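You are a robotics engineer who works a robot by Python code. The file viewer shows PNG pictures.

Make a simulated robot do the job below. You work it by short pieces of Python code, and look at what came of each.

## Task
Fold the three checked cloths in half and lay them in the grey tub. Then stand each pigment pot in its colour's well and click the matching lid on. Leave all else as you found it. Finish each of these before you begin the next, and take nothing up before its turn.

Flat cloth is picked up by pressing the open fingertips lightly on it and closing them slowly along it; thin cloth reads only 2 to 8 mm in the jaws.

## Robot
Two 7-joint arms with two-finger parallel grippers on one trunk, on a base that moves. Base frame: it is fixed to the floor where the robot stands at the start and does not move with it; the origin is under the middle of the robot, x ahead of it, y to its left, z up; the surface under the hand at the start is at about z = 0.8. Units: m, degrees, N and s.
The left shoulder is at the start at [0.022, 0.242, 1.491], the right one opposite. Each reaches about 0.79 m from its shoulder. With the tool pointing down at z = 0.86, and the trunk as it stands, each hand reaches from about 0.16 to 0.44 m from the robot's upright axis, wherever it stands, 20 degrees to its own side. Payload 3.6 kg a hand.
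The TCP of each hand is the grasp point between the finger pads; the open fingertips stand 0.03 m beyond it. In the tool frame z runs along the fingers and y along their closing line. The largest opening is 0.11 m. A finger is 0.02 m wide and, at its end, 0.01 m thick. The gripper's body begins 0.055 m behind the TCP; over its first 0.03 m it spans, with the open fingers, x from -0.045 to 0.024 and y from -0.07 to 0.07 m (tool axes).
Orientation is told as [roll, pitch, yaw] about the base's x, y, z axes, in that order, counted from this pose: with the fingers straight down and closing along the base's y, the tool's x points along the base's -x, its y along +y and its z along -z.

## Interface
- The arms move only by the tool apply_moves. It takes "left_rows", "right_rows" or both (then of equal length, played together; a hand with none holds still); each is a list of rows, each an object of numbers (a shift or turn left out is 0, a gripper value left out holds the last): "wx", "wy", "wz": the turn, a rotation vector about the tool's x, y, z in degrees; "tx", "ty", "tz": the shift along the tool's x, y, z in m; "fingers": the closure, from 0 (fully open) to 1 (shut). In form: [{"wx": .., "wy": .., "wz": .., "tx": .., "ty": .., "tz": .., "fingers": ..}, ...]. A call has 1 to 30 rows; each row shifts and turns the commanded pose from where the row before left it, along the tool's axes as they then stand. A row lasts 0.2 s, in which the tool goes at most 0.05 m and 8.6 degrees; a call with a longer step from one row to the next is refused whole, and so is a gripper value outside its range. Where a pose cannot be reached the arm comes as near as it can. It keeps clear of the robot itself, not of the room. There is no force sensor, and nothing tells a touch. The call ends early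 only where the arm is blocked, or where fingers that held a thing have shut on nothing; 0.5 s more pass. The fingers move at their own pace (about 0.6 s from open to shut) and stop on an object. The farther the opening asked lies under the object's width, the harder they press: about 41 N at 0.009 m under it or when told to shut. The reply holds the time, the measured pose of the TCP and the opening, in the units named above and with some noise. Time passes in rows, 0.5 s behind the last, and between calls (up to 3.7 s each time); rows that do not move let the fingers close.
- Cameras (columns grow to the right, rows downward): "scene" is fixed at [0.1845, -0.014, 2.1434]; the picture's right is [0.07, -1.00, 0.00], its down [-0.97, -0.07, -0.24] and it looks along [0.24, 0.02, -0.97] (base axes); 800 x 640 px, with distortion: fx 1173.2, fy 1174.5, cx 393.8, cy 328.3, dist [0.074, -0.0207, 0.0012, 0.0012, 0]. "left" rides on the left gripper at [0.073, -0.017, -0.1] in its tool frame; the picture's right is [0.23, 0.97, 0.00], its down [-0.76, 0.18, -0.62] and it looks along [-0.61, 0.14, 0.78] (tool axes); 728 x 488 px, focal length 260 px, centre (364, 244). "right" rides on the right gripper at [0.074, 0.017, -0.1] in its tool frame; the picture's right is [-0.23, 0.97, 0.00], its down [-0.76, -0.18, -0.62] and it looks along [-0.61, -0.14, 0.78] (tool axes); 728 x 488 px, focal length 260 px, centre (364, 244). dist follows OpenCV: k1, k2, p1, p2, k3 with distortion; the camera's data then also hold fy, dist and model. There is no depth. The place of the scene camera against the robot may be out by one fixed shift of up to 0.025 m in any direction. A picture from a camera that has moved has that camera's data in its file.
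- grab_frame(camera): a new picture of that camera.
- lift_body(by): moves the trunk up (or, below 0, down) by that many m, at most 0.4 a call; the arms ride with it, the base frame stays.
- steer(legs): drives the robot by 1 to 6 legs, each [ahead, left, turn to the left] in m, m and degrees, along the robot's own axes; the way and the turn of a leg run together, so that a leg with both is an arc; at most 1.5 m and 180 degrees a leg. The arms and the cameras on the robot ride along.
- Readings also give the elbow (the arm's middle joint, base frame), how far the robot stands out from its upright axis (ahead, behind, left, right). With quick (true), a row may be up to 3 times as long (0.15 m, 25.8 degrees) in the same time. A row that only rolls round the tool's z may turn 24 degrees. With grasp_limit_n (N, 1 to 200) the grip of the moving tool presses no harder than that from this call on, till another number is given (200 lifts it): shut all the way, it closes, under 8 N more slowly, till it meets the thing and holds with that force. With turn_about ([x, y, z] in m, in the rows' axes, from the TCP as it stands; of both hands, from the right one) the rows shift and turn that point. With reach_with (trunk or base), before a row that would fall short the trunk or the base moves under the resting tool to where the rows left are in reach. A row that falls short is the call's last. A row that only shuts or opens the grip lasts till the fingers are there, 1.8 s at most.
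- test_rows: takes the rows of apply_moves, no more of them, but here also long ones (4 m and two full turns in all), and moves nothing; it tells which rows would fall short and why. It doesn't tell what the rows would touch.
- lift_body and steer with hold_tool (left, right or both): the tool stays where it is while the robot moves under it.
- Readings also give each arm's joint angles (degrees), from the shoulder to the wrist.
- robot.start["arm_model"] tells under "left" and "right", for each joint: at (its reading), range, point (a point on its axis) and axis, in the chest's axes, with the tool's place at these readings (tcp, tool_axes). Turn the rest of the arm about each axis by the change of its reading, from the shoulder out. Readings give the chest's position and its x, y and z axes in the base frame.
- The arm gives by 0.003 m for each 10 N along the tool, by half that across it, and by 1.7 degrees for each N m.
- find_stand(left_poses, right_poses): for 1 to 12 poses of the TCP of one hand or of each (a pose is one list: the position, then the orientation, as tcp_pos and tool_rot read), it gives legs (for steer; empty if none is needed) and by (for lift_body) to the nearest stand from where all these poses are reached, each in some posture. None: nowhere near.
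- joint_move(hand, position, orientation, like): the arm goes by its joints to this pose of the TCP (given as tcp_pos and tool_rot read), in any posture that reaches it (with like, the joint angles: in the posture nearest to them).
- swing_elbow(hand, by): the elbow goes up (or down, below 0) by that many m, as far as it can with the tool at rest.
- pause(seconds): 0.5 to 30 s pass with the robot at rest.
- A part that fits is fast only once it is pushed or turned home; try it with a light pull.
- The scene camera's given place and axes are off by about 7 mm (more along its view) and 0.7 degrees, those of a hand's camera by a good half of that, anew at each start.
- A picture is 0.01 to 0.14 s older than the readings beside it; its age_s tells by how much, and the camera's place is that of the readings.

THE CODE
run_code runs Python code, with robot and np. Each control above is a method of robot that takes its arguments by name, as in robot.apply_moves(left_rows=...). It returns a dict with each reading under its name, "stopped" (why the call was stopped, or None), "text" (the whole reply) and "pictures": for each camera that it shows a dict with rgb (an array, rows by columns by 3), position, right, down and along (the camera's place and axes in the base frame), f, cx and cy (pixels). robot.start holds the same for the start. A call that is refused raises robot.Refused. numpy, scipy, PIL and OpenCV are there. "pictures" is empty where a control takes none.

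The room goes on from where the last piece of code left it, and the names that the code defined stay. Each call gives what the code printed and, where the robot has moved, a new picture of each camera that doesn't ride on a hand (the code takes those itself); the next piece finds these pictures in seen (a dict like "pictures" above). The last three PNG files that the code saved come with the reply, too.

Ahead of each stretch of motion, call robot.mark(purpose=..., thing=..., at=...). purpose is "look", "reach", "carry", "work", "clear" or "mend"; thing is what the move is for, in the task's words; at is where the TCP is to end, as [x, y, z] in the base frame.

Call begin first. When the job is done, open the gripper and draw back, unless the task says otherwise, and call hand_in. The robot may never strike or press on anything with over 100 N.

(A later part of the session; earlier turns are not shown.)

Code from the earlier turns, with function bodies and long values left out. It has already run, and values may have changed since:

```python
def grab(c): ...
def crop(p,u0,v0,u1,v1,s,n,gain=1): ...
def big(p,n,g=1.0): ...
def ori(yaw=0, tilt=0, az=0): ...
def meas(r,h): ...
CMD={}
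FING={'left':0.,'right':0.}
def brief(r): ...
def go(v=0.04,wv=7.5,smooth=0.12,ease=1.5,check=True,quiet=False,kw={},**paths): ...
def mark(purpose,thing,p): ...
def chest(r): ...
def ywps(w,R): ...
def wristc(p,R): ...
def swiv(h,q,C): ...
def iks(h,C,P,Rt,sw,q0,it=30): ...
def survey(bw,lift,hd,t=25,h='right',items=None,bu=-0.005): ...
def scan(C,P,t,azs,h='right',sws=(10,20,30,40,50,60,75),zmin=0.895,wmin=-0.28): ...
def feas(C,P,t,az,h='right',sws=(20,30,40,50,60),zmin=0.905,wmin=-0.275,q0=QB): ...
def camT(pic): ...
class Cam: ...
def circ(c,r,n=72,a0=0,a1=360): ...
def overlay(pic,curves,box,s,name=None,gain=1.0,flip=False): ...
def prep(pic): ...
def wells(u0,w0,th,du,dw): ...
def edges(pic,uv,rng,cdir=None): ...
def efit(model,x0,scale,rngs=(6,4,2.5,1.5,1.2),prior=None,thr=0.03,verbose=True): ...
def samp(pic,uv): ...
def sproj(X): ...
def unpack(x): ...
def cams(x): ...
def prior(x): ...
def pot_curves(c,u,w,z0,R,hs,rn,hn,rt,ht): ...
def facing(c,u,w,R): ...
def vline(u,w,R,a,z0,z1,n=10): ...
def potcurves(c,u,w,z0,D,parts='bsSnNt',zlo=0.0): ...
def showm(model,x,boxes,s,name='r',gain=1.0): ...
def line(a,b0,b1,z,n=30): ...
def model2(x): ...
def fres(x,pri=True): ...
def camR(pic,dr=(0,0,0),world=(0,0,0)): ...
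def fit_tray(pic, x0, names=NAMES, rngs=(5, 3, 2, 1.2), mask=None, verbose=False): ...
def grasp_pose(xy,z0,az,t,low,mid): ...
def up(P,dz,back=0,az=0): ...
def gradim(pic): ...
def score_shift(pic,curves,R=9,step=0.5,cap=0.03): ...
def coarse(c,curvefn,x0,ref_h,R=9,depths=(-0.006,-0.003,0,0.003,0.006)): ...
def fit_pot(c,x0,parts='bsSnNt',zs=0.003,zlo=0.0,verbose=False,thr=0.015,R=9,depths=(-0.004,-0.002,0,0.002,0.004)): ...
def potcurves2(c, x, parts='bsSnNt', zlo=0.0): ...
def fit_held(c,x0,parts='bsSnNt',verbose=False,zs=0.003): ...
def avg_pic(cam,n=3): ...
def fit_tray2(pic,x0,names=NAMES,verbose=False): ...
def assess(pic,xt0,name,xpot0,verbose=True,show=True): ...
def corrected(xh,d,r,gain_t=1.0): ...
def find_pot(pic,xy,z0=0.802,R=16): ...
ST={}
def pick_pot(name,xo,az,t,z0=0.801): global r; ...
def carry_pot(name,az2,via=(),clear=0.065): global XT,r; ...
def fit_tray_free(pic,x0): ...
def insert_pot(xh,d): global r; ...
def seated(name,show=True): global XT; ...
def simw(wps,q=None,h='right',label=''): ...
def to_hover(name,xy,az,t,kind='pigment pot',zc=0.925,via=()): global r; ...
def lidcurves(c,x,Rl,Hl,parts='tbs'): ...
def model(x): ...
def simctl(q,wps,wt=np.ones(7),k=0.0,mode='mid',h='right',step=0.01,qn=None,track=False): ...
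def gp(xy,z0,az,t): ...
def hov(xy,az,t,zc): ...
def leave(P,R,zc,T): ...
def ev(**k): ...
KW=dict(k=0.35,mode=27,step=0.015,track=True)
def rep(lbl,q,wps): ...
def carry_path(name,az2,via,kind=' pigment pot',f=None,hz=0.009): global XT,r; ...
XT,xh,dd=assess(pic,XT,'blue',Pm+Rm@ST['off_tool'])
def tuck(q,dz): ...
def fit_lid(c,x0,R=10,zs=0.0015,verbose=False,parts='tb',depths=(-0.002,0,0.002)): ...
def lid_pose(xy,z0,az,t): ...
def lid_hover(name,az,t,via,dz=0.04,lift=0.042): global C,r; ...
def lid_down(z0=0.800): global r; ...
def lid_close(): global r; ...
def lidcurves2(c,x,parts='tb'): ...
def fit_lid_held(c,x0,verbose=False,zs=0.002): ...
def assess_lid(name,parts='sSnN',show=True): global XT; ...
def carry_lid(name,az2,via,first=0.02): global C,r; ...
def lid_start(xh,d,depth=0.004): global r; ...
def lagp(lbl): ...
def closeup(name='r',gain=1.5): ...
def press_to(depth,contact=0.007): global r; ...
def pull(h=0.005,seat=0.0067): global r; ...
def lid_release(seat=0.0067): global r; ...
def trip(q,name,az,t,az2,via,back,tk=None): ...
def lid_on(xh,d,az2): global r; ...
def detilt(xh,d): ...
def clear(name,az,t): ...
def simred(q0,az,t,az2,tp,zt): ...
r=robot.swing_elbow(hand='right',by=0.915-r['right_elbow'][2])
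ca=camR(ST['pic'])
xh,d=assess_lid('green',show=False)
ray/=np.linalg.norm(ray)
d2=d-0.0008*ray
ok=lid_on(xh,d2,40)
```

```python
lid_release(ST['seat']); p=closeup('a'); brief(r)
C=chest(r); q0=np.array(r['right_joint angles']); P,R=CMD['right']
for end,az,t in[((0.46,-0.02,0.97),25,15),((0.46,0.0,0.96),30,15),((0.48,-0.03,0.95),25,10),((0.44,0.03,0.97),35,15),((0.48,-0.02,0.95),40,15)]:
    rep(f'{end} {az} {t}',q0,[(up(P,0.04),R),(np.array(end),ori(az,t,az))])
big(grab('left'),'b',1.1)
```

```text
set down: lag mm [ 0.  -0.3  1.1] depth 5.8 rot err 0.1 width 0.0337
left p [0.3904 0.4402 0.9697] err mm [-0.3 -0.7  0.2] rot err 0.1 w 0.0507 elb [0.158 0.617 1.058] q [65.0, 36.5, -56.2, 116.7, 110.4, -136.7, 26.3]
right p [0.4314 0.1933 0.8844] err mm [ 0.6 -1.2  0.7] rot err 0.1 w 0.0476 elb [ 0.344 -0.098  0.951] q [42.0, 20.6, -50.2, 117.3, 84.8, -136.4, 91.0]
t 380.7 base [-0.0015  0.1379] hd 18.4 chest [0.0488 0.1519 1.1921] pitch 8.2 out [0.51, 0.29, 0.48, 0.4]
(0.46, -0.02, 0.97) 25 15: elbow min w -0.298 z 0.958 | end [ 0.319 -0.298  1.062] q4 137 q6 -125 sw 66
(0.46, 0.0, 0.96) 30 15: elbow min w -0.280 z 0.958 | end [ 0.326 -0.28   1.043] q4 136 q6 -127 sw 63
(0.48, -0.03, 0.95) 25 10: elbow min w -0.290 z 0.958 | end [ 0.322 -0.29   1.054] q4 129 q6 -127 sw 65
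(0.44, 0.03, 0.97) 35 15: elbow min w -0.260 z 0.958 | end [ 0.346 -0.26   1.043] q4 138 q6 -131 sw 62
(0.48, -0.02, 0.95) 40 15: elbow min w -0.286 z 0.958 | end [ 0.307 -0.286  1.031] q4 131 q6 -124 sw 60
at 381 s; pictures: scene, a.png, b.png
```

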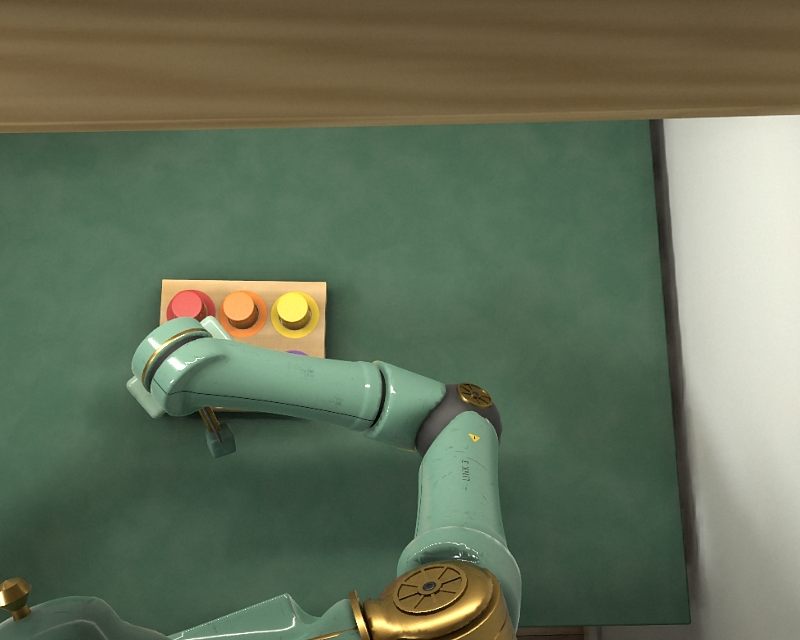

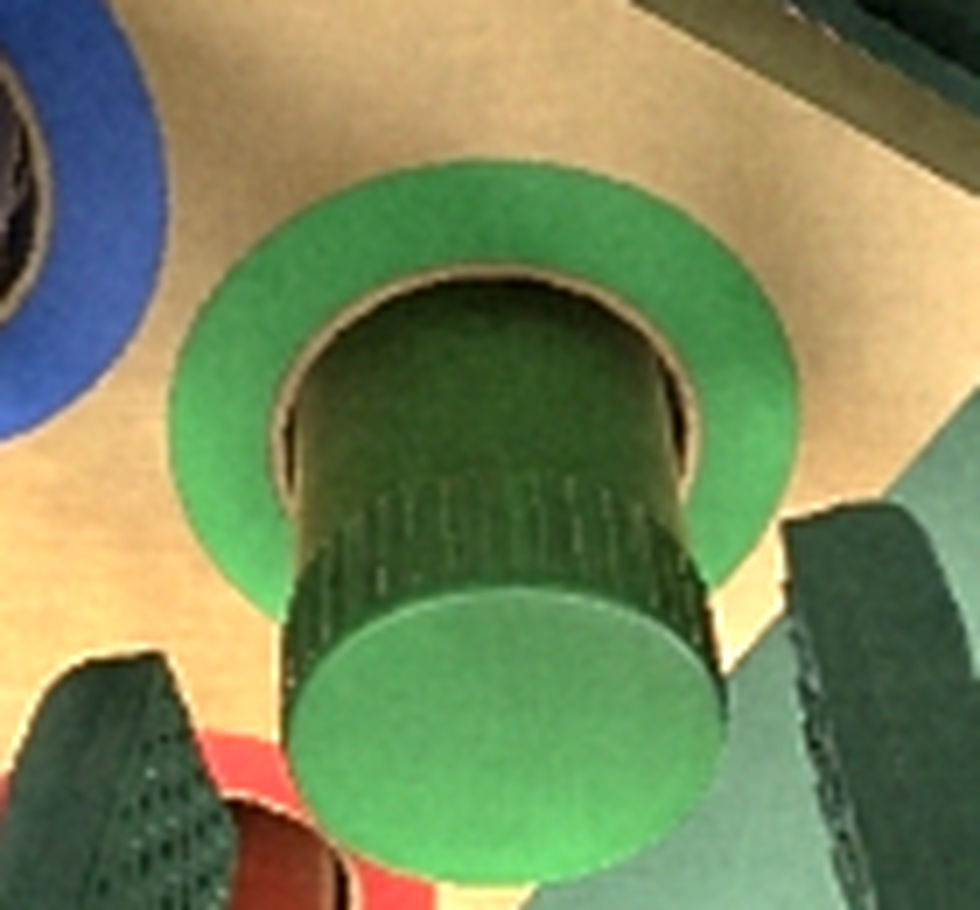

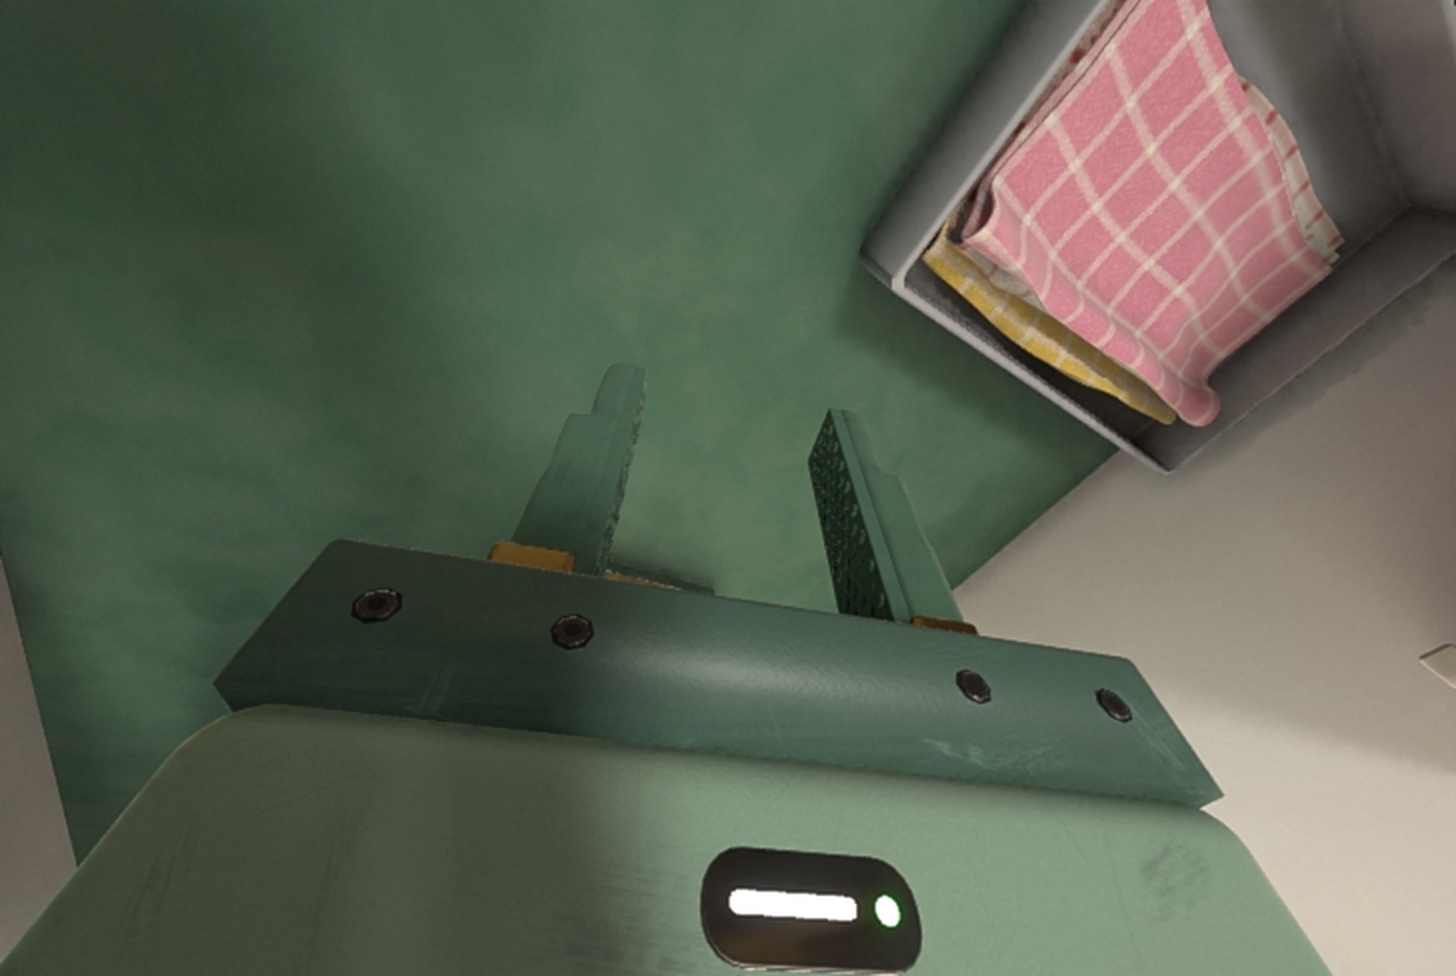

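```python
end=np.array([0.455,0.02,0.975]); Re=ori(35,15,35); P,R=CMD['right']
q,ew,ez=simctl(np.array(r['right_joint angles']),[(up(P,0.045),R),(end,Re)],**KW); print(round(ew,3),np.round(q)); assert ew>-0.283
mark('clear','green lid',end)
r=go(right=[(up(P,0.045),R,FING['right']),(end,Re,0.0)],v=0.035,smooth=0.08)
big(avg_pic('right',2),'a',1.2); s=grab('scene'); crop(s,120,240,380,450,5,'b',1.1)
```

```text
-0.265 [  43.   55.  -33.  136.  111. -130.   89.]
left p [0.3905 0.4402 0.9696] err mm [-0.2 -0.7  0.1] rot err 0.1 w 0.0507 elb [0.157 0.618 1.058] q [64.9, 36.5, -56.2, 116.7, 110.3, -136.6, 26.2]
right p [0.4549 0.0195 0.9756] err mm [-0.1 -0.5  0.6] rot err 0.3 w 0.1098 elb [ 0.341 -0.261  1.038] q [40.8, 53.6, -30.0, 136.2, 111.8, -133.4, 90.1]
t 382.6 base [-0.0015  0.1379] hd 18.4 chest [0.0488 0.1516 1.1925] pitch 8.2 out [0.51, 0.29, 0.48, 0.56]
at 383 s; pictures: scene, a.png, b.png
```

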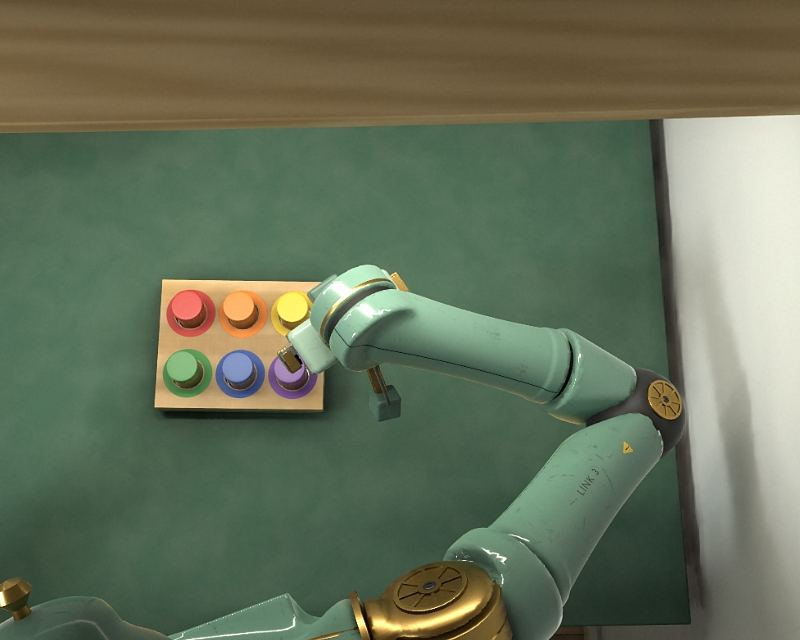

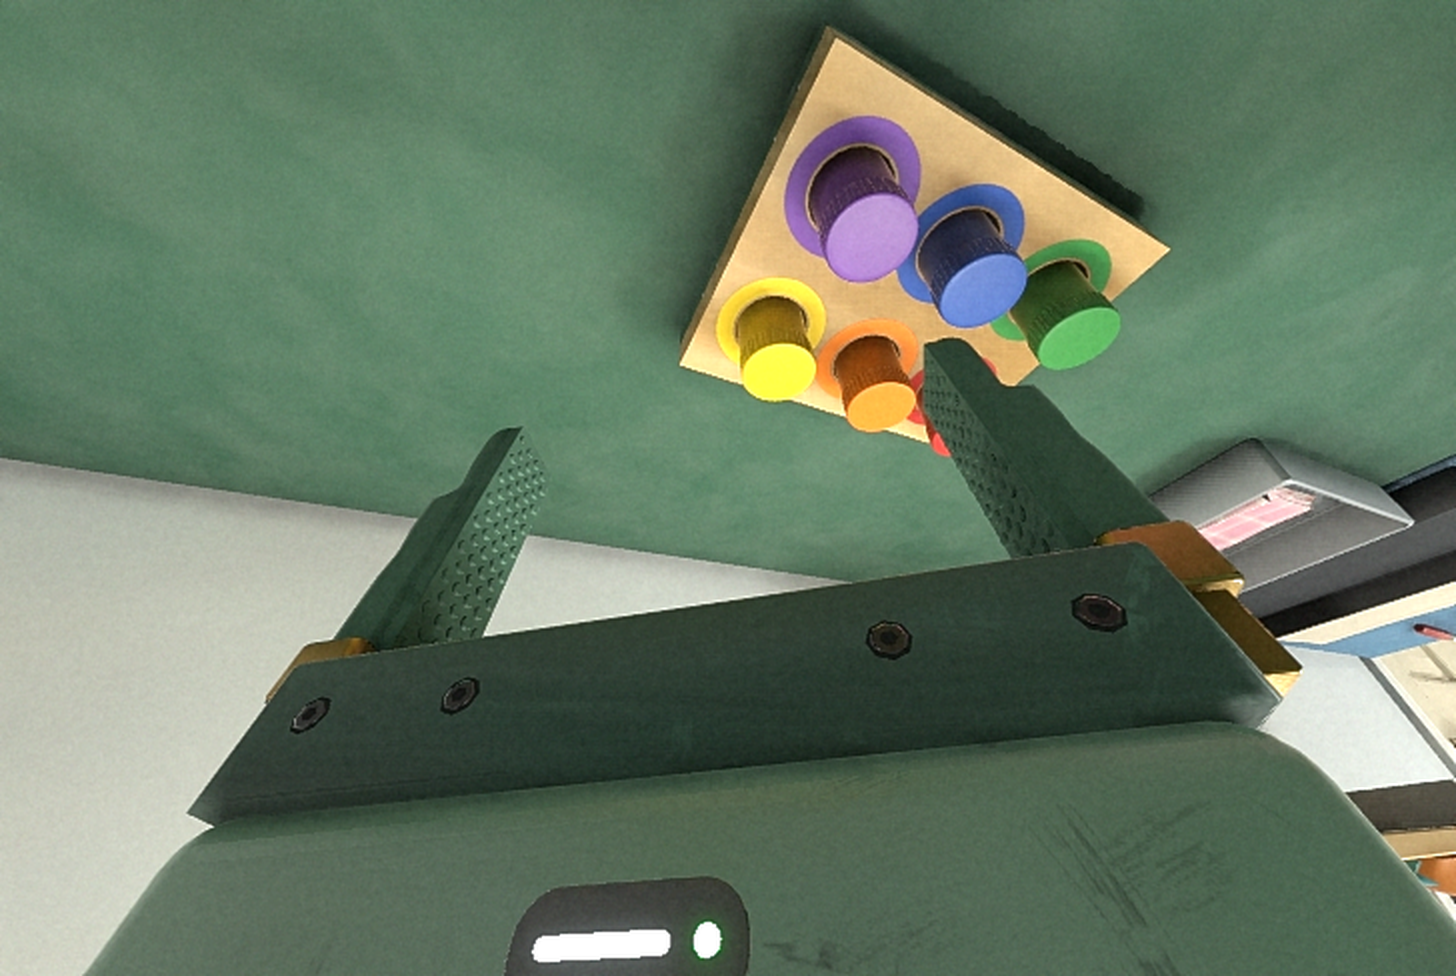

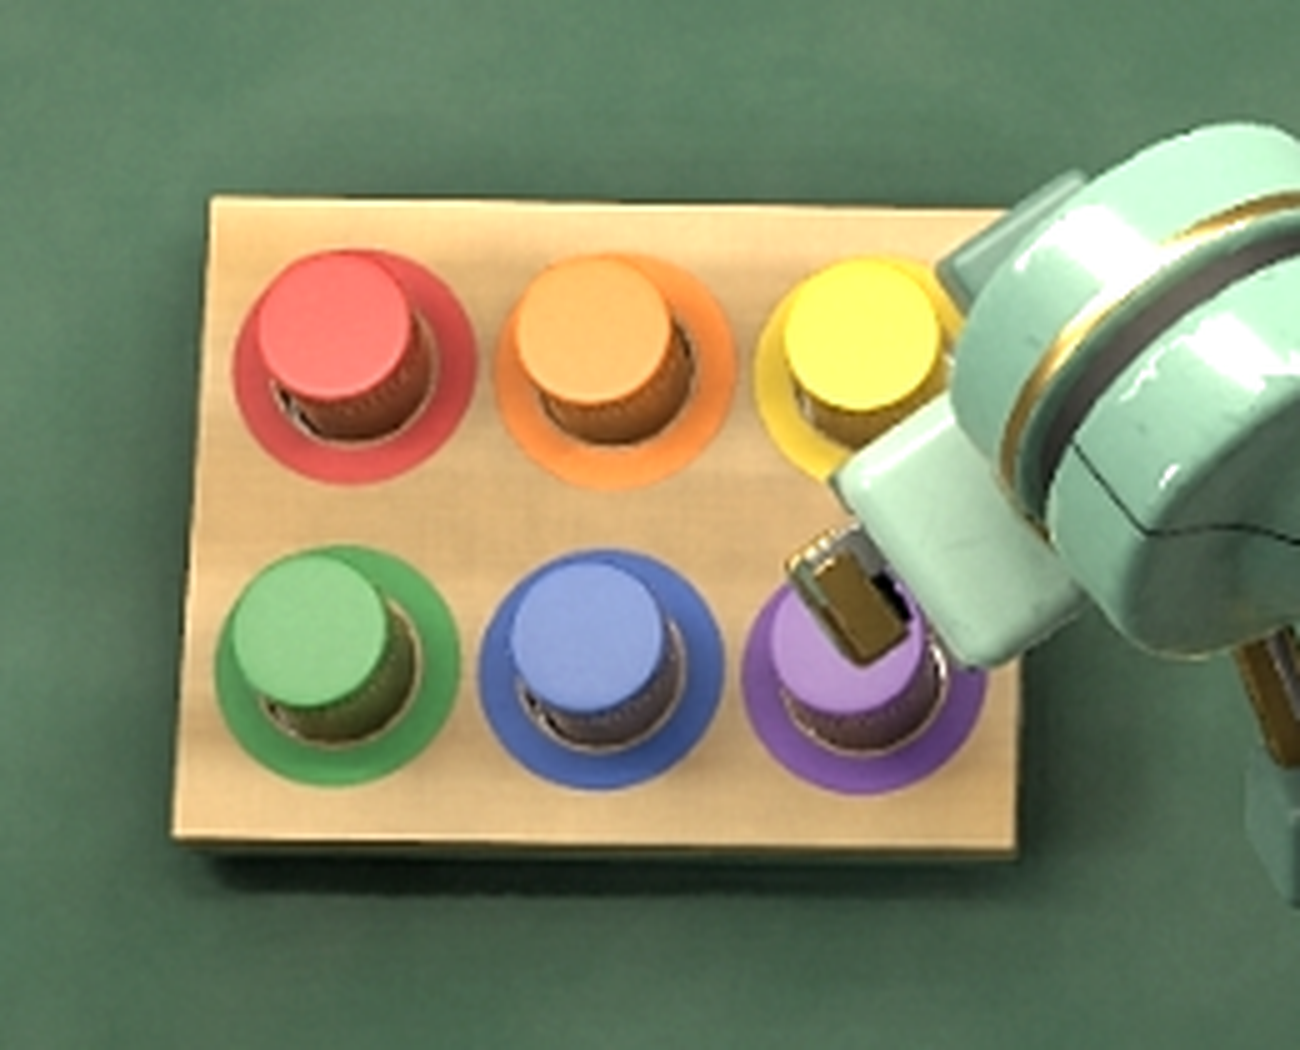

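```python
pic=avg_pic('right',4); crop(pic,345,45,575,240,6,'a',1.6)
crop(avg_pic('left',3),420,0,728,250,4,'b',1.3); brief(r)
```

```text
left p [0.3905 0.4402 0.9696] err mm [-0.2 -0.7  0.1] rot err 0.1 w 0.0507 elb [0.157 0.618 1.058] q [64.9, 36.5, -56.2, 116.7, 110.3, -136.6, 26.2]
right p [0.4549 0.0195 0.9756] err mm [-0.1 -0.5  0.6] rot err 0.3 w 0.1098 elb [ 0.341 -0.261  1.038] q [40.8, 53.6, -30.0, 136.2, 111.8, -133.4, 90.1]
t 382.6 base [-0.0015  0.1379] hd 18.4 chest [0.0488 0.1516 1.1925] pitch 8.2 out [0.51, 0.29, 0.48, 0.56]
at 383 s; pictures: a.png, b.png
```

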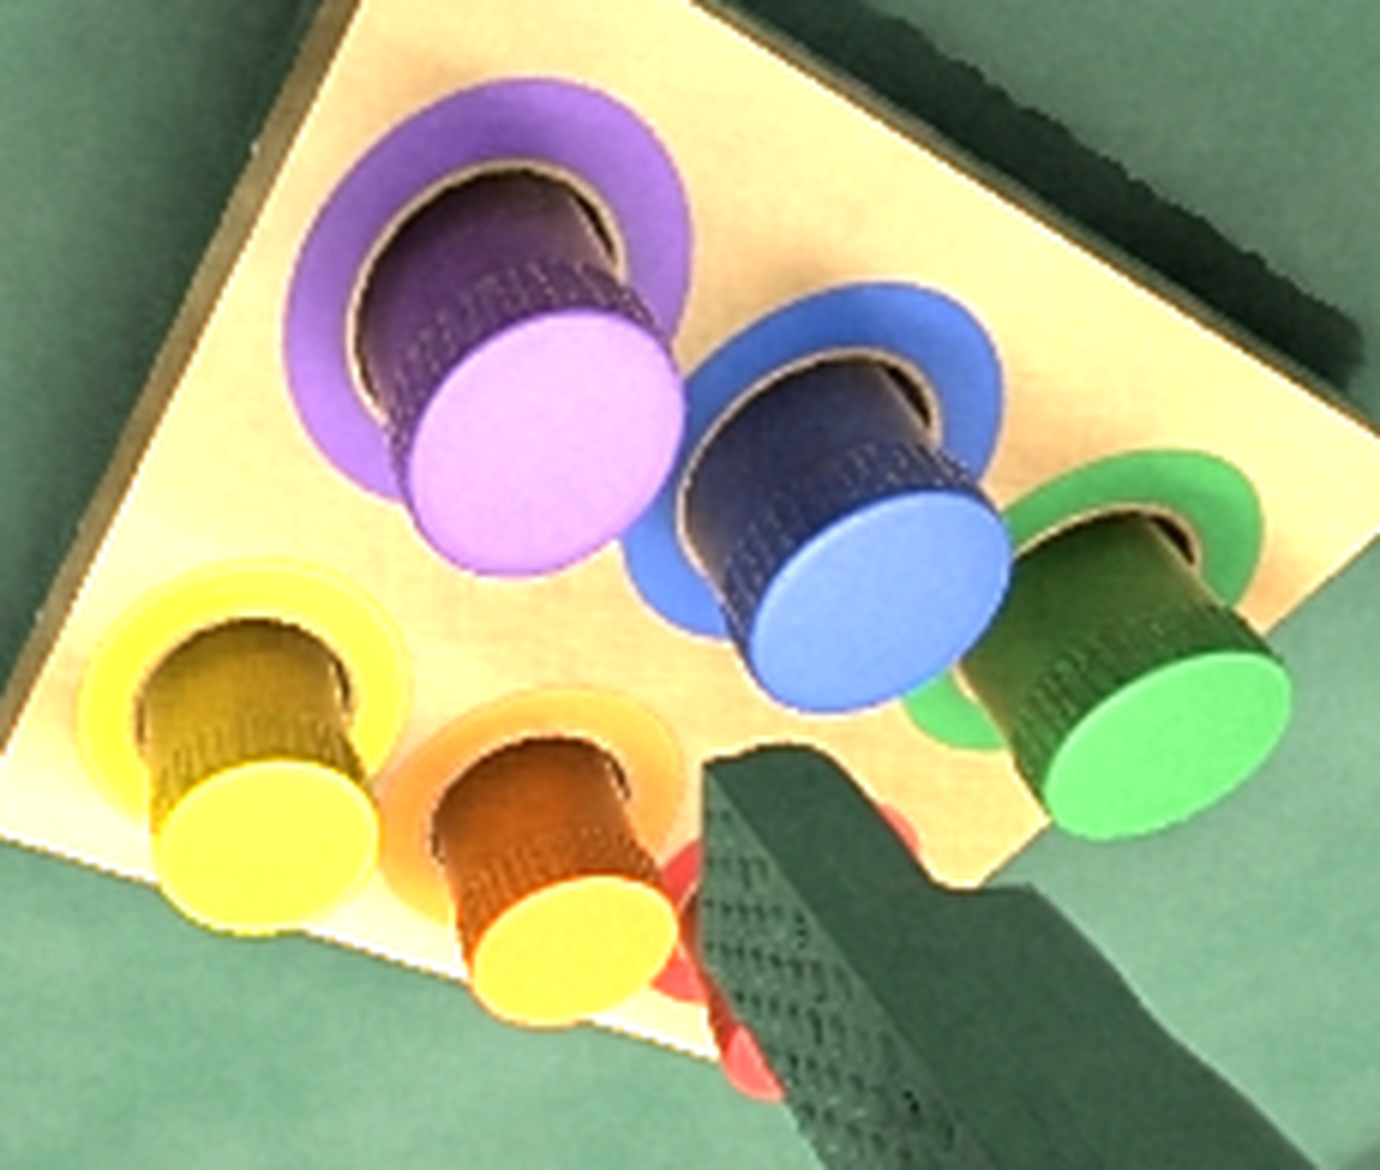

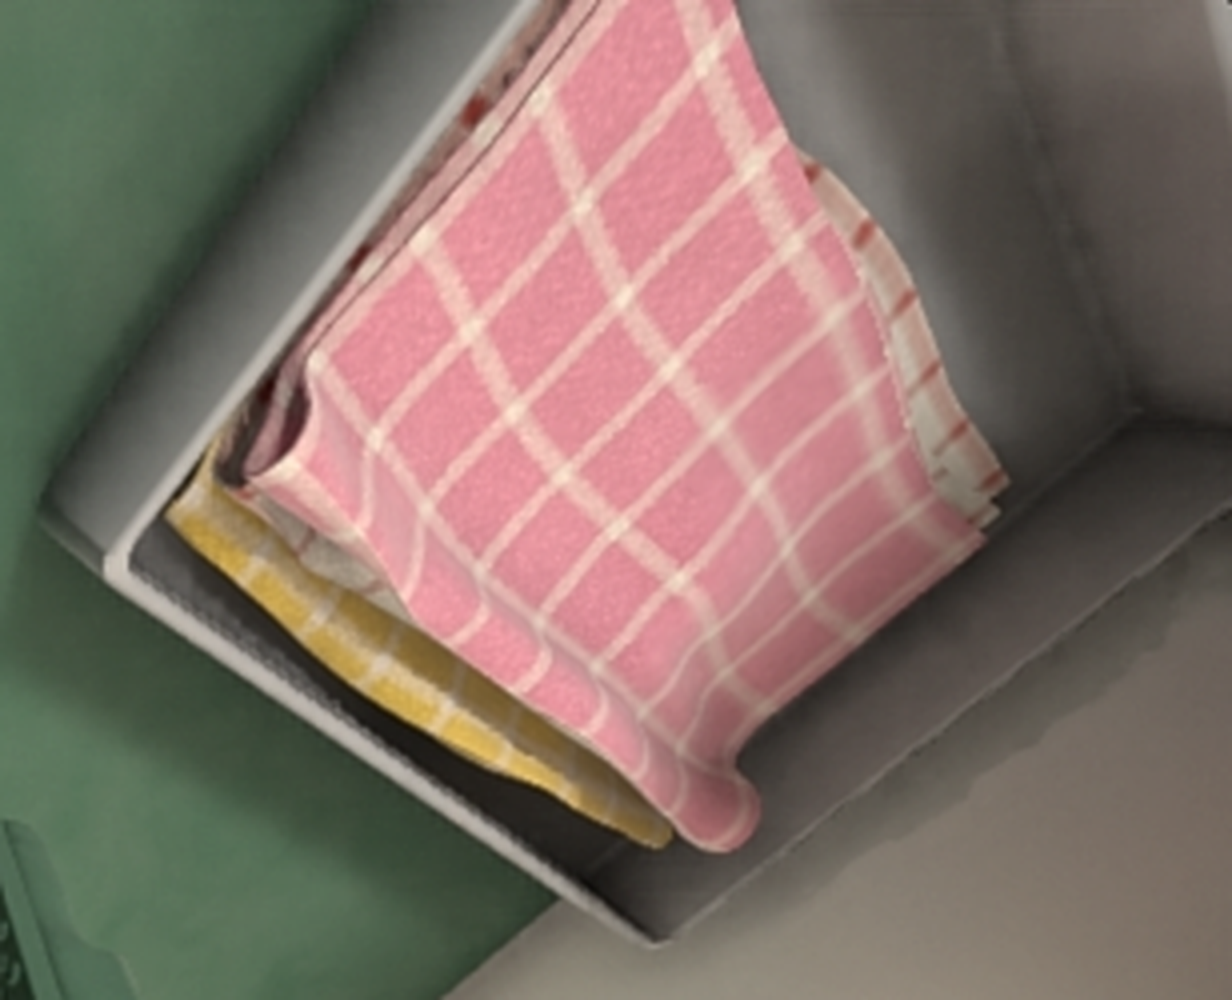

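Request:
hand_in()

```text
Handed in.
```

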